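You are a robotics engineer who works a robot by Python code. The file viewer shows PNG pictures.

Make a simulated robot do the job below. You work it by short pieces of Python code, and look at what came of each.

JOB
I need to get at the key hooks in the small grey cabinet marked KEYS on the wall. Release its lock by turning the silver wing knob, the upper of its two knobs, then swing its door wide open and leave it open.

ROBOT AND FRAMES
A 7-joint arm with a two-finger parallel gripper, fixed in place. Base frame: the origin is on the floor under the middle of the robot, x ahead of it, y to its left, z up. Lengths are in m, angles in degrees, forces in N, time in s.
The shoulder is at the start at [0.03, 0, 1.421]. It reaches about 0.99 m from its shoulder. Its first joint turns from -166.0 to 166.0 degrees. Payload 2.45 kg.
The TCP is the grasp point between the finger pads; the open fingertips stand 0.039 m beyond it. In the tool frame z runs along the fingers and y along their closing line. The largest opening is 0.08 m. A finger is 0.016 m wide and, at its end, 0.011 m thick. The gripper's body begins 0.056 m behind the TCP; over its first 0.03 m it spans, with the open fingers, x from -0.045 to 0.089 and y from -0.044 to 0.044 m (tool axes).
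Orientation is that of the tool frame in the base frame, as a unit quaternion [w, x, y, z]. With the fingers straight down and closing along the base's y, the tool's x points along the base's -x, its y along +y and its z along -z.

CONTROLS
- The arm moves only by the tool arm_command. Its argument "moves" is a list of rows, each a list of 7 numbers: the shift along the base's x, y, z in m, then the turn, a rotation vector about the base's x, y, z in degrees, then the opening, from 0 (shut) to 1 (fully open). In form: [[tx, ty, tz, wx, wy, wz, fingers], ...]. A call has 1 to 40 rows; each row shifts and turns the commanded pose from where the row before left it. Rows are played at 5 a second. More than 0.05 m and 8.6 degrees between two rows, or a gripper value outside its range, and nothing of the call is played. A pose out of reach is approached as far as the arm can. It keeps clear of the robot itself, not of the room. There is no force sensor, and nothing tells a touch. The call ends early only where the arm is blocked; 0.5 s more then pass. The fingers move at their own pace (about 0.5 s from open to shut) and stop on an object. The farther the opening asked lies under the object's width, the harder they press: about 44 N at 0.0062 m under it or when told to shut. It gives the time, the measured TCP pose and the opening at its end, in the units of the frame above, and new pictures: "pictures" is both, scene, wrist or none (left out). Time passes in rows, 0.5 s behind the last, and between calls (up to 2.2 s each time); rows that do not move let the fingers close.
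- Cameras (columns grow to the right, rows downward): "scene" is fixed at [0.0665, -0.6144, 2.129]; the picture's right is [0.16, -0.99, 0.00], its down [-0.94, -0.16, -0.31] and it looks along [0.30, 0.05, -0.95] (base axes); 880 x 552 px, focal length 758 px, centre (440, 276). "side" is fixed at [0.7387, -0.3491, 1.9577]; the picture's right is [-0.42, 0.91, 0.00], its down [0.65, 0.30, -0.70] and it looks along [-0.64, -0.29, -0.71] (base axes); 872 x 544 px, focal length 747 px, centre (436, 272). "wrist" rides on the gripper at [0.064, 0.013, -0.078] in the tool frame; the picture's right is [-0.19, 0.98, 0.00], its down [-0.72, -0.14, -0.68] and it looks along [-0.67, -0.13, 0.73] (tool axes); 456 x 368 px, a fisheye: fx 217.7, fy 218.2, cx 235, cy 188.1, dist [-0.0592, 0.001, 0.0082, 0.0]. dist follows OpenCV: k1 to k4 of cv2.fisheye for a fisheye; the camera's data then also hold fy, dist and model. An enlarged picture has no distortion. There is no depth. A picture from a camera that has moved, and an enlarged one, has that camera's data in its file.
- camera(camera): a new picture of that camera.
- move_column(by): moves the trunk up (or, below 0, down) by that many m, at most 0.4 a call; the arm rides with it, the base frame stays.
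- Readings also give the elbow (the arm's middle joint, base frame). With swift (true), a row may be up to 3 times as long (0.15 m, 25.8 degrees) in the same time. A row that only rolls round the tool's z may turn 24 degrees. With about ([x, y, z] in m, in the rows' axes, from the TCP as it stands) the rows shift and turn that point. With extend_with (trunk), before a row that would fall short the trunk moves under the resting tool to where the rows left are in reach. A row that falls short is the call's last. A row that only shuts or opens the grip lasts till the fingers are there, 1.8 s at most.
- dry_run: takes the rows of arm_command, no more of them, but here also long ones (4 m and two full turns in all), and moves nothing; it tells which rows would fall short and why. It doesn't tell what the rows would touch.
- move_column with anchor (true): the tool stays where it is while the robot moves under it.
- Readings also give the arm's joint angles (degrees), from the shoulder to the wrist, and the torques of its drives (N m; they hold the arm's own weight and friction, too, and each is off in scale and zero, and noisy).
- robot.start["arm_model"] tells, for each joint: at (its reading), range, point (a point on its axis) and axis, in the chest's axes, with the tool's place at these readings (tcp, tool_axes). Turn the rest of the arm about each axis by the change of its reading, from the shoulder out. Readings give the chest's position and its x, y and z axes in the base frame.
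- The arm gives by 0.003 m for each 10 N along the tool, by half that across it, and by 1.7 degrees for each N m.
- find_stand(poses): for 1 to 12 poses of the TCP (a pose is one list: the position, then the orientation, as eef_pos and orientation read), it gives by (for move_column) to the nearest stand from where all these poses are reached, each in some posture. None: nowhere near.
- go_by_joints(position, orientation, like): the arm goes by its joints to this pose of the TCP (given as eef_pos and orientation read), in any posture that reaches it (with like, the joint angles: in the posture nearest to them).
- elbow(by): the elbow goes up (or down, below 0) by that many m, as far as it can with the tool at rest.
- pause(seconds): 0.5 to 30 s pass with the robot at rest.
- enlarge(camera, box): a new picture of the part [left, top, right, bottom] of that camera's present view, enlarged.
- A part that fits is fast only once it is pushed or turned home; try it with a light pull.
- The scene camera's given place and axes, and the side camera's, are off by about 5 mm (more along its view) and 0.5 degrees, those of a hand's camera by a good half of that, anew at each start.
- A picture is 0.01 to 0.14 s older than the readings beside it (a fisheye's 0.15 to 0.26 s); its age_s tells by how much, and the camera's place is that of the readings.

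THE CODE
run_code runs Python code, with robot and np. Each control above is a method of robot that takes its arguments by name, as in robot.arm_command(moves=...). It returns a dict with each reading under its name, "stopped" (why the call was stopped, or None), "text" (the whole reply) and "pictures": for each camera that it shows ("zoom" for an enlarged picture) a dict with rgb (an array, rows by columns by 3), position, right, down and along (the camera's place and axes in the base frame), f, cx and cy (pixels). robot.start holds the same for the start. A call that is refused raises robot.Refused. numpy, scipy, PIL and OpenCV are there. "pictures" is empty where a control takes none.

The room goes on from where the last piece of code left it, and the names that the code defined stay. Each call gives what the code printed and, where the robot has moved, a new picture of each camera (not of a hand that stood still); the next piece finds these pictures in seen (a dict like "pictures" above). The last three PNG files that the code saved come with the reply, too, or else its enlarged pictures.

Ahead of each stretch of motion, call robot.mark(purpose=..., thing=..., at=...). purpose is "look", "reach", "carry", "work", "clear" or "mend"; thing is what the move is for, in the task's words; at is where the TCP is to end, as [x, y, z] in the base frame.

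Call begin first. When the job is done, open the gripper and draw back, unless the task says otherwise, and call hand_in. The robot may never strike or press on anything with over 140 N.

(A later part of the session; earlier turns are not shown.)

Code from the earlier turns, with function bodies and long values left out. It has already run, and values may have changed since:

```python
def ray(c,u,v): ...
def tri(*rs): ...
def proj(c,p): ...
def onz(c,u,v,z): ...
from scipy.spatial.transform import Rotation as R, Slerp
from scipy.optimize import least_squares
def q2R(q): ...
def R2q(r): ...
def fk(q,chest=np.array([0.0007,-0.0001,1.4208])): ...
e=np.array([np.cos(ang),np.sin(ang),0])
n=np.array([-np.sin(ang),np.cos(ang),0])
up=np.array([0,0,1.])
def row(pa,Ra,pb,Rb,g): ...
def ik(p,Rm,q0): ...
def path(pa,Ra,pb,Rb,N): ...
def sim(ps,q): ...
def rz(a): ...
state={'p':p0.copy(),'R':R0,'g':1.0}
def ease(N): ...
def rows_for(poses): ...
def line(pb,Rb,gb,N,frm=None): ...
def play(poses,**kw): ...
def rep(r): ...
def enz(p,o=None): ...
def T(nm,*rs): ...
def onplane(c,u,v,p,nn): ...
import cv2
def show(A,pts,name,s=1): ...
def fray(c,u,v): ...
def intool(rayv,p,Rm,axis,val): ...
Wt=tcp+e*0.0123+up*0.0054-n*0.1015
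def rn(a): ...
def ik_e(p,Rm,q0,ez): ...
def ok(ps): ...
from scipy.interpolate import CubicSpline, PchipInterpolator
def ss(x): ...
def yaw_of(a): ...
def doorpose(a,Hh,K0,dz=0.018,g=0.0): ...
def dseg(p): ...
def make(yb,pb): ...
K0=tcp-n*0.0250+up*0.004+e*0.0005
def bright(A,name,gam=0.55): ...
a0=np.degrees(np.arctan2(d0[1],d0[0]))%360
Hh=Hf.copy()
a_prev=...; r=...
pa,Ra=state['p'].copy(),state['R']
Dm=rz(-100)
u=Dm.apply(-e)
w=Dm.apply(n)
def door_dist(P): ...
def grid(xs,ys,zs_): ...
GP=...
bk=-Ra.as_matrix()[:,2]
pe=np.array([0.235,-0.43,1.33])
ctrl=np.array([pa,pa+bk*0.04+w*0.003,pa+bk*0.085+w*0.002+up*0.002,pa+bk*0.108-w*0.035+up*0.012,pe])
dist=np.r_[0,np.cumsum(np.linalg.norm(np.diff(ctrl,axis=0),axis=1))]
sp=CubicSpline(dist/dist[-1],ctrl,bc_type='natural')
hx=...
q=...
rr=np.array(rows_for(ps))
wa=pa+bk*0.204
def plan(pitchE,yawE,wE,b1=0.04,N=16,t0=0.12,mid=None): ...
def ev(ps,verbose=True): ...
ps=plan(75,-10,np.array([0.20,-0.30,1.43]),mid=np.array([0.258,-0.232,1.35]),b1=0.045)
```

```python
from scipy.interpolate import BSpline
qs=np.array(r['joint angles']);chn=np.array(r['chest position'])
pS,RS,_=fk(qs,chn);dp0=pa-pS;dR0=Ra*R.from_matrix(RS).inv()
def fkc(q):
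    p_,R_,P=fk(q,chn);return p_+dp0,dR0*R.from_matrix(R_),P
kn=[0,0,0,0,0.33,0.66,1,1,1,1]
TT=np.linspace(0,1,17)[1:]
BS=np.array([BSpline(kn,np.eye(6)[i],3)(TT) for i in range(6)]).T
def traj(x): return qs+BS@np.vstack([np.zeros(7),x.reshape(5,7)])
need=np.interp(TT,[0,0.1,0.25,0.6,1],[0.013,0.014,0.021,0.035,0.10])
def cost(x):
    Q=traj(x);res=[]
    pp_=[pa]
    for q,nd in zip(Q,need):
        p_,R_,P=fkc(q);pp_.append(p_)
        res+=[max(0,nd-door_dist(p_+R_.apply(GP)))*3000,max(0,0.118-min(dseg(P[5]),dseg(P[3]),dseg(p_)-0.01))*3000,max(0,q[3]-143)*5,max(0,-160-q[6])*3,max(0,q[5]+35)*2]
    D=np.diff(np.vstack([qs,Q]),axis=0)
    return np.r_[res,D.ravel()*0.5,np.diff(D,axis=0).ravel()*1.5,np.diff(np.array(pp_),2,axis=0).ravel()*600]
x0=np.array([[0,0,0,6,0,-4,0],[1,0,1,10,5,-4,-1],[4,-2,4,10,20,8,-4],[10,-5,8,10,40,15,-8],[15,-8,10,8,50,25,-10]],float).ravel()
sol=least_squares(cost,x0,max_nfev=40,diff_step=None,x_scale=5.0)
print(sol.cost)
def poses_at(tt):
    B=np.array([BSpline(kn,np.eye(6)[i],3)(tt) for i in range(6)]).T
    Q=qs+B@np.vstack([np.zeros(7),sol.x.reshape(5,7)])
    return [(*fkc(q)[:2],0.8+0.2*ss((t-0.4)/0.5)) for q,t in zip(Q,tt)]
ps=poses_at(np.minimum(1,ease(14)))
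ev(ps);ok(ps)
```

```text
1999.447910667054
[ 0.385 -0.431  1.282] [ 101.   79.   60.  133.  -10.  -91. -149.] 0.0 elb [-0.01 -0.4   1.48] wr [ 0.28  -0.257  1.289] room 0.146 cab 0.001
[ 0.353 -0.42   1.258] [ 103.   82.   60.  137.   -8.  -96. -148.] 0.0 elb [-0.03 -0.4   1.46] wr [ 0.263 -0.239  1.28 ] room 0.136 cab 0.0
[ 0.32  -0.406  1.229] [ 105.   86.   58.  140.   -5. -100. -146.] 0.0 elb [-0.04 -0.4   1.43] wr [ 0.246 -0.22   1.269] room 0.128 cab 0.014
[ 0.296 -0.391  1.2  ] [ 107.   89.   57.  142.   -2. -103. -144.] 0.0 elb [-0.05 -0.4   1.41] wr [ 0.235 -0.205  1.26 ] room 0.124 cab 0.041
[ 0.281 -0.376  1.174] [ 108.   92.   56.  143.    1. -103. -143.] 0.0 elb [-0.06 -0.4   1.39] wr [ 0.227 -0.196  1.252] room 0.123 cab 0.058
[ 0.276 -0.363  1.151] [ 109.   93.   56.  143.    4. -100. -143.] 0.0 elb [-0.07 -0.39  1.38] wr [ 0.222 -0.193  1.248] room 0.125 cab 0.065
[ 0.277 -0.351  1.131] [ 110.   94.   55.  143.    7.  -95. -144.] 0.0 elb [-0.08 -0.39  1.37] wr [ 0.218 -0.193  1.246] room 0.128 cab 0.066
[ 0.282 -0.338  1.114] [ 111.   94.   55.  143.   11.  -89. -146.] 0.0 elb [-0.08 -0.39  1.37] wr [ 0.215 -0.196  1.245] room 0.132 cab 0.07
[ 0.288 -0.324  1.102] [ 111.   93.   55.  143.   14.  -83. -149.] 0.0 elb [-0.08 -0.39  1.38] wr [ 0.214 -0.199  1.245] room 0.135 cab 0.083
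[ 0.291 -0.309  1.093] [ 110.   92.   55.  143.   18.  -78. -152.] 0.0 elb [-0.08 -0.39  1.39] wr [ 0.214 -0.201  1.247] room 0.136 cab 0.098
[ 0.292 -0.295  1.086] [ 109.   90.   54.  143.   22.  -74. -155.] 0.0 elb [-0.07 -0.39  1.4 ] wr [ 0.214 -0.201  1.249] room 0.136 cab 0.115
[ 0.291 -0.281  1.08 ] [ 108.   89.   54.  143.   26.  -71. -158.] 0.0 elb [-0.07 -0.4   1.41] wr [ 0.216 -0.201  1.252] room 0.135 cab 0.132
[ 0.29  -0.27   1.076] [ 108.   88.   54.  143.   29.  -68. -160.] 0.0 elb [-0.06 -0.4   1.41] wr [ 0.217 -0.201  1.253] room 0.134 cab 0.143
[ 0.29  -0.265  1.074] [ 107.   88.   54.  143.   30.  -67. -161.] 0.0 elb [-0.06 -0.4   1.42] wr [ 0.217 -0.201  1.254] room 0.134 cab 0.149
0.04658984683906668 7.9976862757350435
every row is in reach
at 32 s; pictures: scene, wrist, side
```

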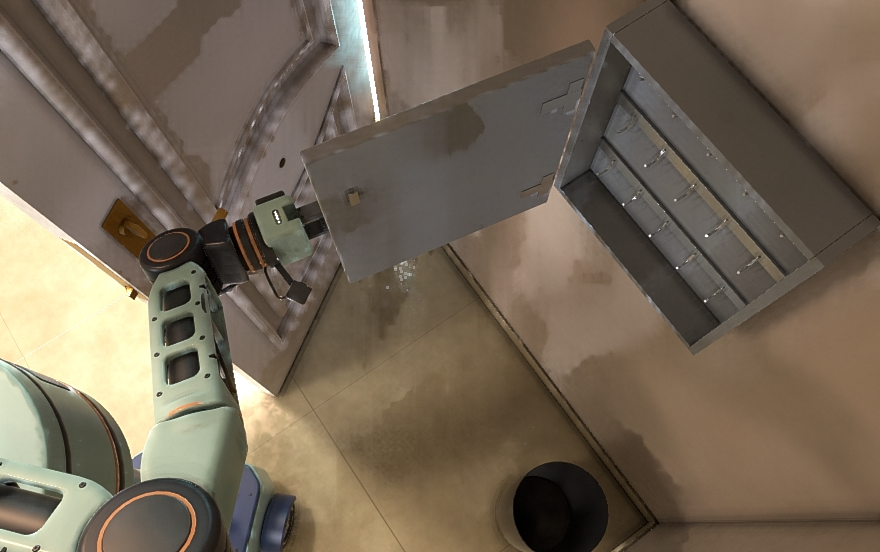

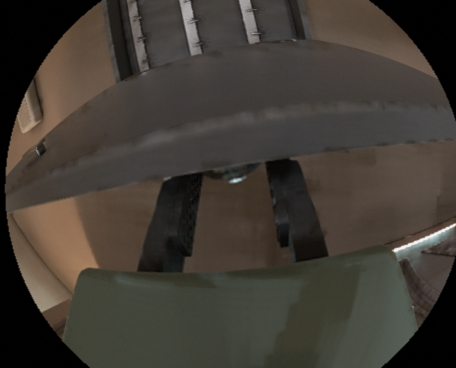

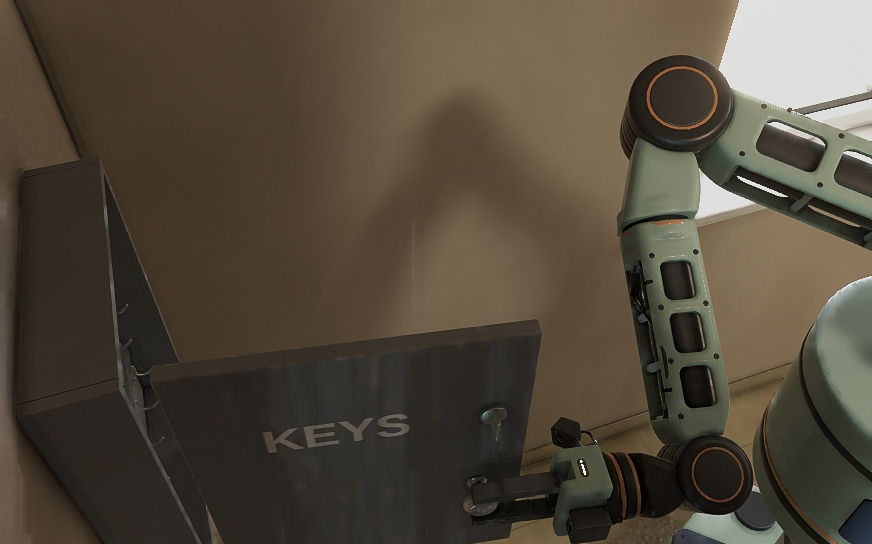

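```python
ctrl=np.array([[0,0,0],[0.04,0.003,-0.004],[0.082,0.002,-0.032],[0.098,-0.035,-0.055],[0.09,-0.09,-0.06],[0.075,-0.16,-0.06]])
ctrl=pa+ctrl@np.array([bk,w,up])
dist=np.r_[0,np.cumsum(np.linalg.norm(np.diff(ctrl,axis=0),axis=1))];sp=CubicSpline(dist/dist[-1],ctrl,bc_type='natural')
ps=[(sp(t),Ra,1.0) for t in np.minimum(1,ease(14))]
GP=np.vstack([grid([-.009,0,.009],[-.054,-.039,.039,.054],np.linspace(-.056,.04,12)),grid(np.linspace(-.045,.089,12),np.linspace(-.044,.044,5),[-.056,-.086])])
ev(ps);good=ok(ps)
```

```text
[ 0.399 -0.429  1.294] [ 100.   78.   60.  133.  -12.  -90. -150.] 0.0 elb [-0.   -0.4   1.49] wr [ 0.287 -0.259  1.294] room 0.147 cab 0.016
[ 0.391 -0.414  1.294] [ 100.   78.   60.  135.  -12.  -92. -150.] 0.0 elb [-0.   -0.4   1.49] wr [ 0.278 -0.244  1.293] room 0.135 cab 0.018
[ 0.381 -0.395  1.288] [ 100.   79.   59.  138.  -14.  -95. -151.] 0.0 elb [-0.   -0.4   1.48] wr [ 0.269 -0.226  1.288] room 0.121 cab 0.02
[ 0.372 -0.378  1.277] [  99.   80.   57.  140.  -16.  -99. -151.] 0.0 elb [ 0.   -0.4   1.47] wr [ 0.26  -0.208  1.277] room 0.11 cab 0.023
[ 0.361 -0.367  1.263] [  99.   82.   54.  141.  -19. -101. -151.] 0.0 elb [ 0.   -0.4   1.46] wr [ 0.248 -0.197  1.263] room 0.109 cab 0.025
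[ 0.344 -0.366  1.25 ] [ 100.   82.   51.  142.  -22. -102. -150.] 0.0 elb [-0.01 -0.4   1.45] wr [ 0.231 -0.196  1.25 ] room 0.12 cab 0.027
[ 0.325 -0.372  1.241] [ 102.   82.   48.  143.  -25. -101. -148.] 0.0 elb [-0.03 -0.4   1.45] wr [ 0.212 -0.202  1.241] room 0.139 cab 0.032
[ 0.307 -0.384  1.236] [ 105.   81.   46.  142.  -27.  -98. -147.] 0.0 elb [-0.05 -0.4   1.46] wr [ 0.195 -0.214  1.236] room 0.16 cab 0.032
[ 0.292 -0.399  1.234] [ 108.   79.   44.  142.  -28.  -96. -144.] 0.0 elb [-0.07 -0.39  1.47] wr [ 0.179 -0.229  1.234] room 0.181 cab 0.035
[ 0.277 -0.415  1.234] [ 110.   78.   43.  141.  -30.  -93. -142.] 0.0 elb [-0.08 -0.39  1.48] wr [ 0.165 -0.245  1.234] room 0.202 cab 0.047
[ 0.263 -0.431  1.235] [ 112.   76.   43.  140.  -31.  -90. -140.] 0.0 elb [-0.1  -0.38  1.49] wr [ 0.15  -0.261  1.234] room 0.224 cab 0.065
[ 0.248 -0.446  1.235] [ 115.   74.   42.  139.  -33.  -87. -137.] 0.0 elb [-0.11 -0.37  1.5 ] wr [ 0.135 -0.276  1.234] room 0.245 cab 0.084
[ 0.236 -0.458  1.234] [ 116.   73.   41.  138.  -34.  -84. -136.] 0.0 elb [-0.12 -0.37  1.51] wr [ 0.124 -0.288  1.234] room 0.262 cab 0.1
[ 0.23  -0.464  1.234] [ 117.   73.   41.  137.  -34.  -83. -135.] 0.0 elb [-0.13 -0.37  1.51] wr [ 0.118 -0.295  1.234] room 0.27 cab 0.108
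0.022445579864338313 0.0
every row is in reach
at 32 s; pictures: scene, wrist, side
```

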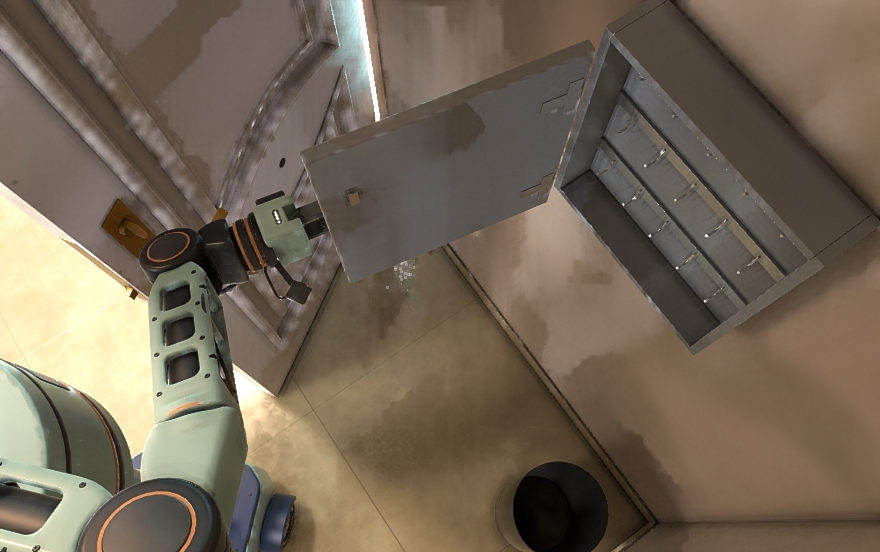

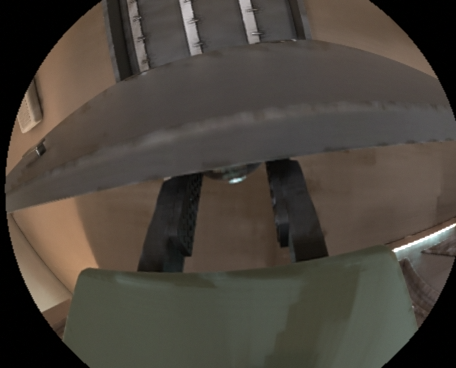

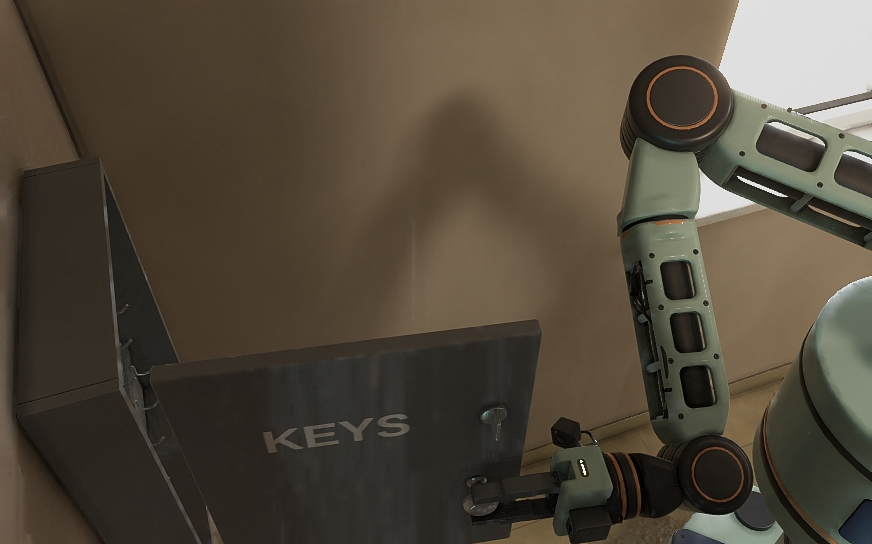

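```python
robot.mark(purpose="clear",thing="cabinet door",at=[float(x) for x in ps[-1][0]])
r=play([(pa,Ra,1.0)]+ps)
F1=robot.enlarge(camera="scene",box=[270,0,880,380])["pictures"]["zoom"]
print(F1['cx'],F1['cy'],F1['f'])
```

```text
time: 36.3
eef_pos: [0.232, -0.4626, 1.2359]
orientation: [0.204, -0.206, 0.678, -0.676]
finger_gap: 0.08
joint angles: [116.6, 72.7, 40.9, 137.3, -34.2, -83.3, -134.7]
joint torques: [0.37, -21.38, 6.4, 1.43, -0.81, -1.1, -0.06]
elbow: [-0.1238, -0.3629, 1.5145]
joints allow a turn about the tool's z of: [360.0, -170.0]
trunk travel left (down, up): [-0.45, 0.09]
chest position: [0.0005, -0.0008, 1.4235]
chest axes: [[1.0, 0.0, -0.0001], [0.0, 1.0, 0.0002], [0.0001, -0.0002, 1.0]]
err pos (e,n,z) mm [ 2.5216 -0.0109  1.5   ] rot (e,n,z) [0.2188 0.0679 0.1933]
245.2 398.2 1093.9
at 36 s; pictures: scene, wrist, side, 132_zoom.png
```

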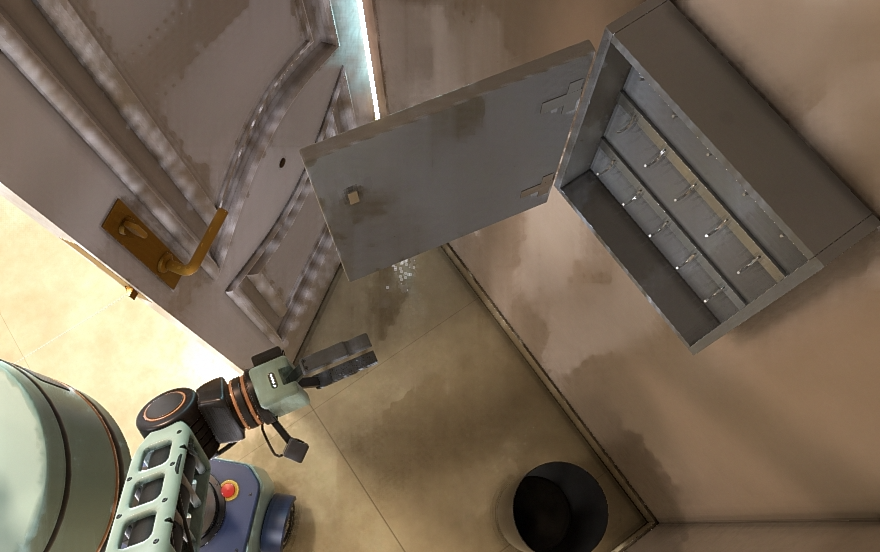

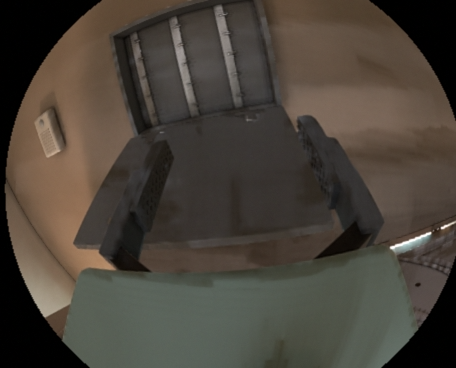

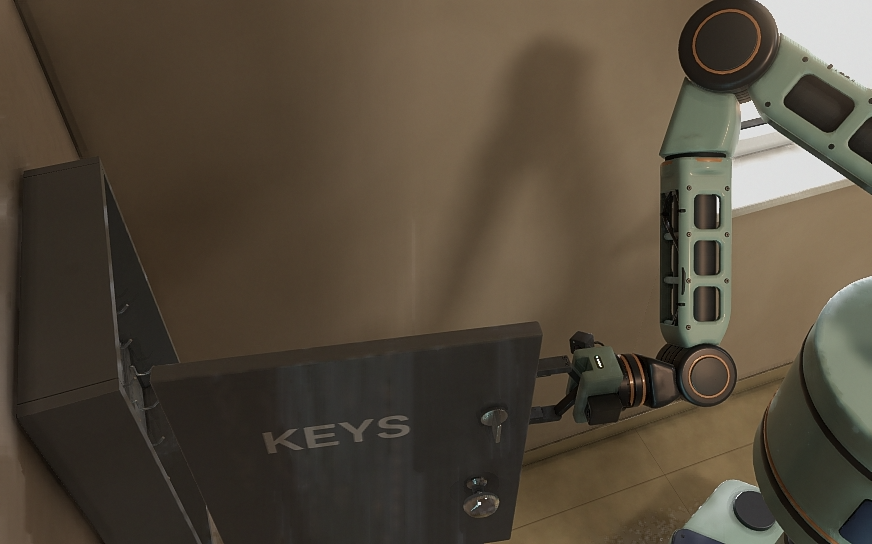

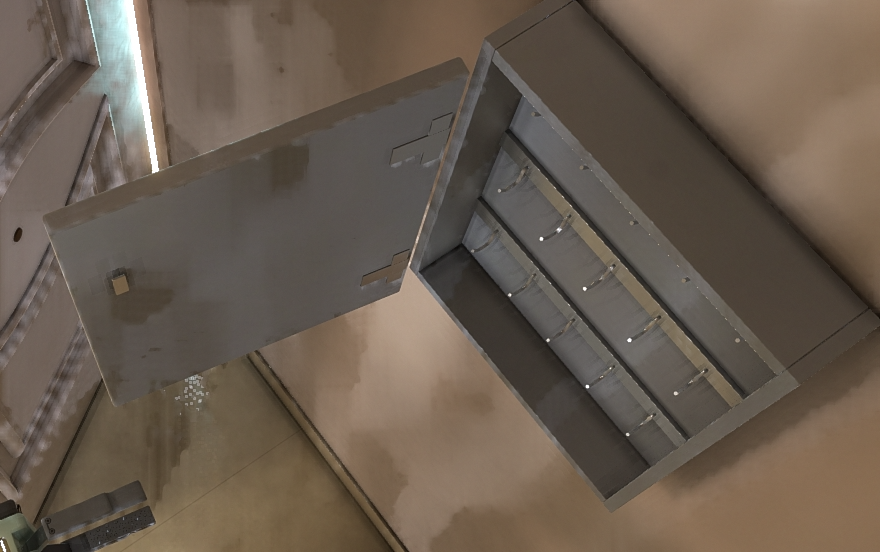

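```python
robot.pause(seconds=3)
F2=robot.enlarge(camera="scene",box=[270,0,880,380])["pictures"]["zoom"]
dd=onz(F2,43,216,1.502)-onz(F2,461,57,1.502)
print('door angle',a0-np.degrees(np.arctan2(dd[1],dd[0]))%360,np.linalg.norm(dd))
g1=cv2.cvtColor(F1['rgb'],cv2.COLOR_RGB2GRAY)[250:315,90:160].astype(np.float32);g2=cv2.cvtColor(F2['rgb'],cv2.COLOR_RGB2GRAY)[250:315,90:160].astype(np.float32)
print('shift px',cv2.phaseCorrelate(g1,g2))
```

```text
door angle 101.57559694379674 0.297417788553075
shift px ((-0.0027669721347436393, 0.009040377177704784), 0.9748324905464678)
at 39 s; pictures: scene, wrist, side, 135_zoom.png
```

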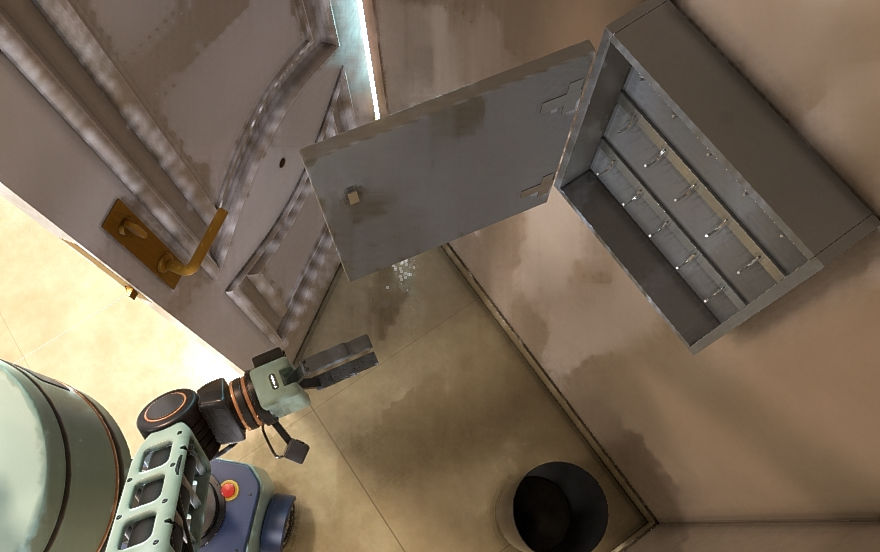

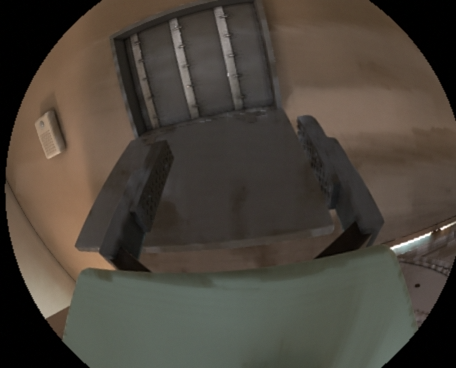

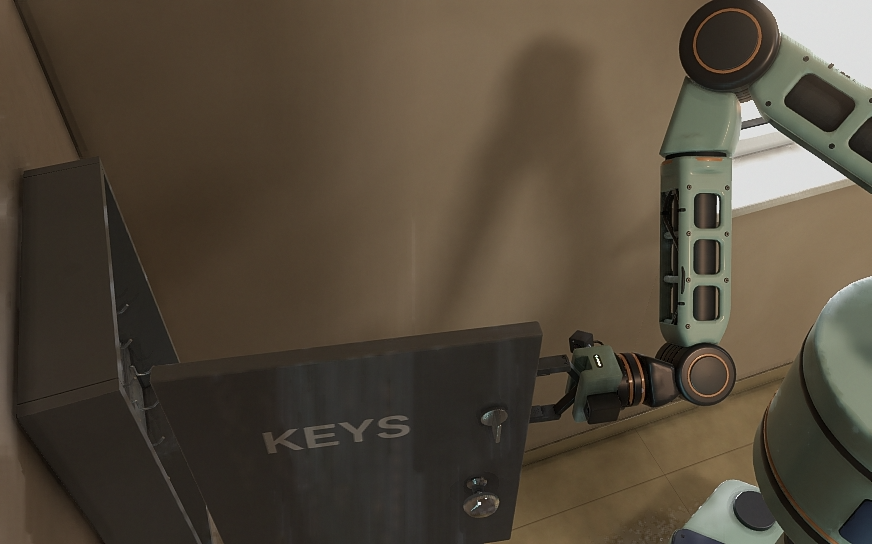

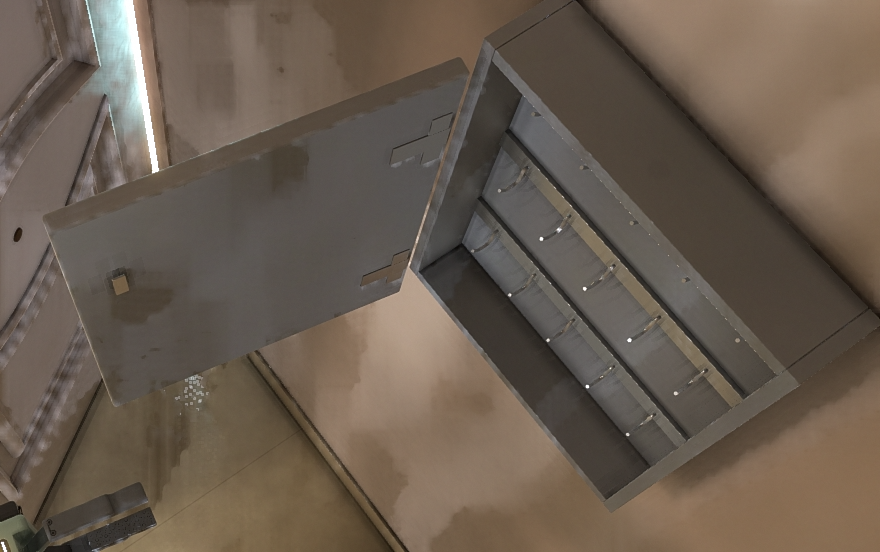

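Request:
hand_in()

```text
Handed in.
```

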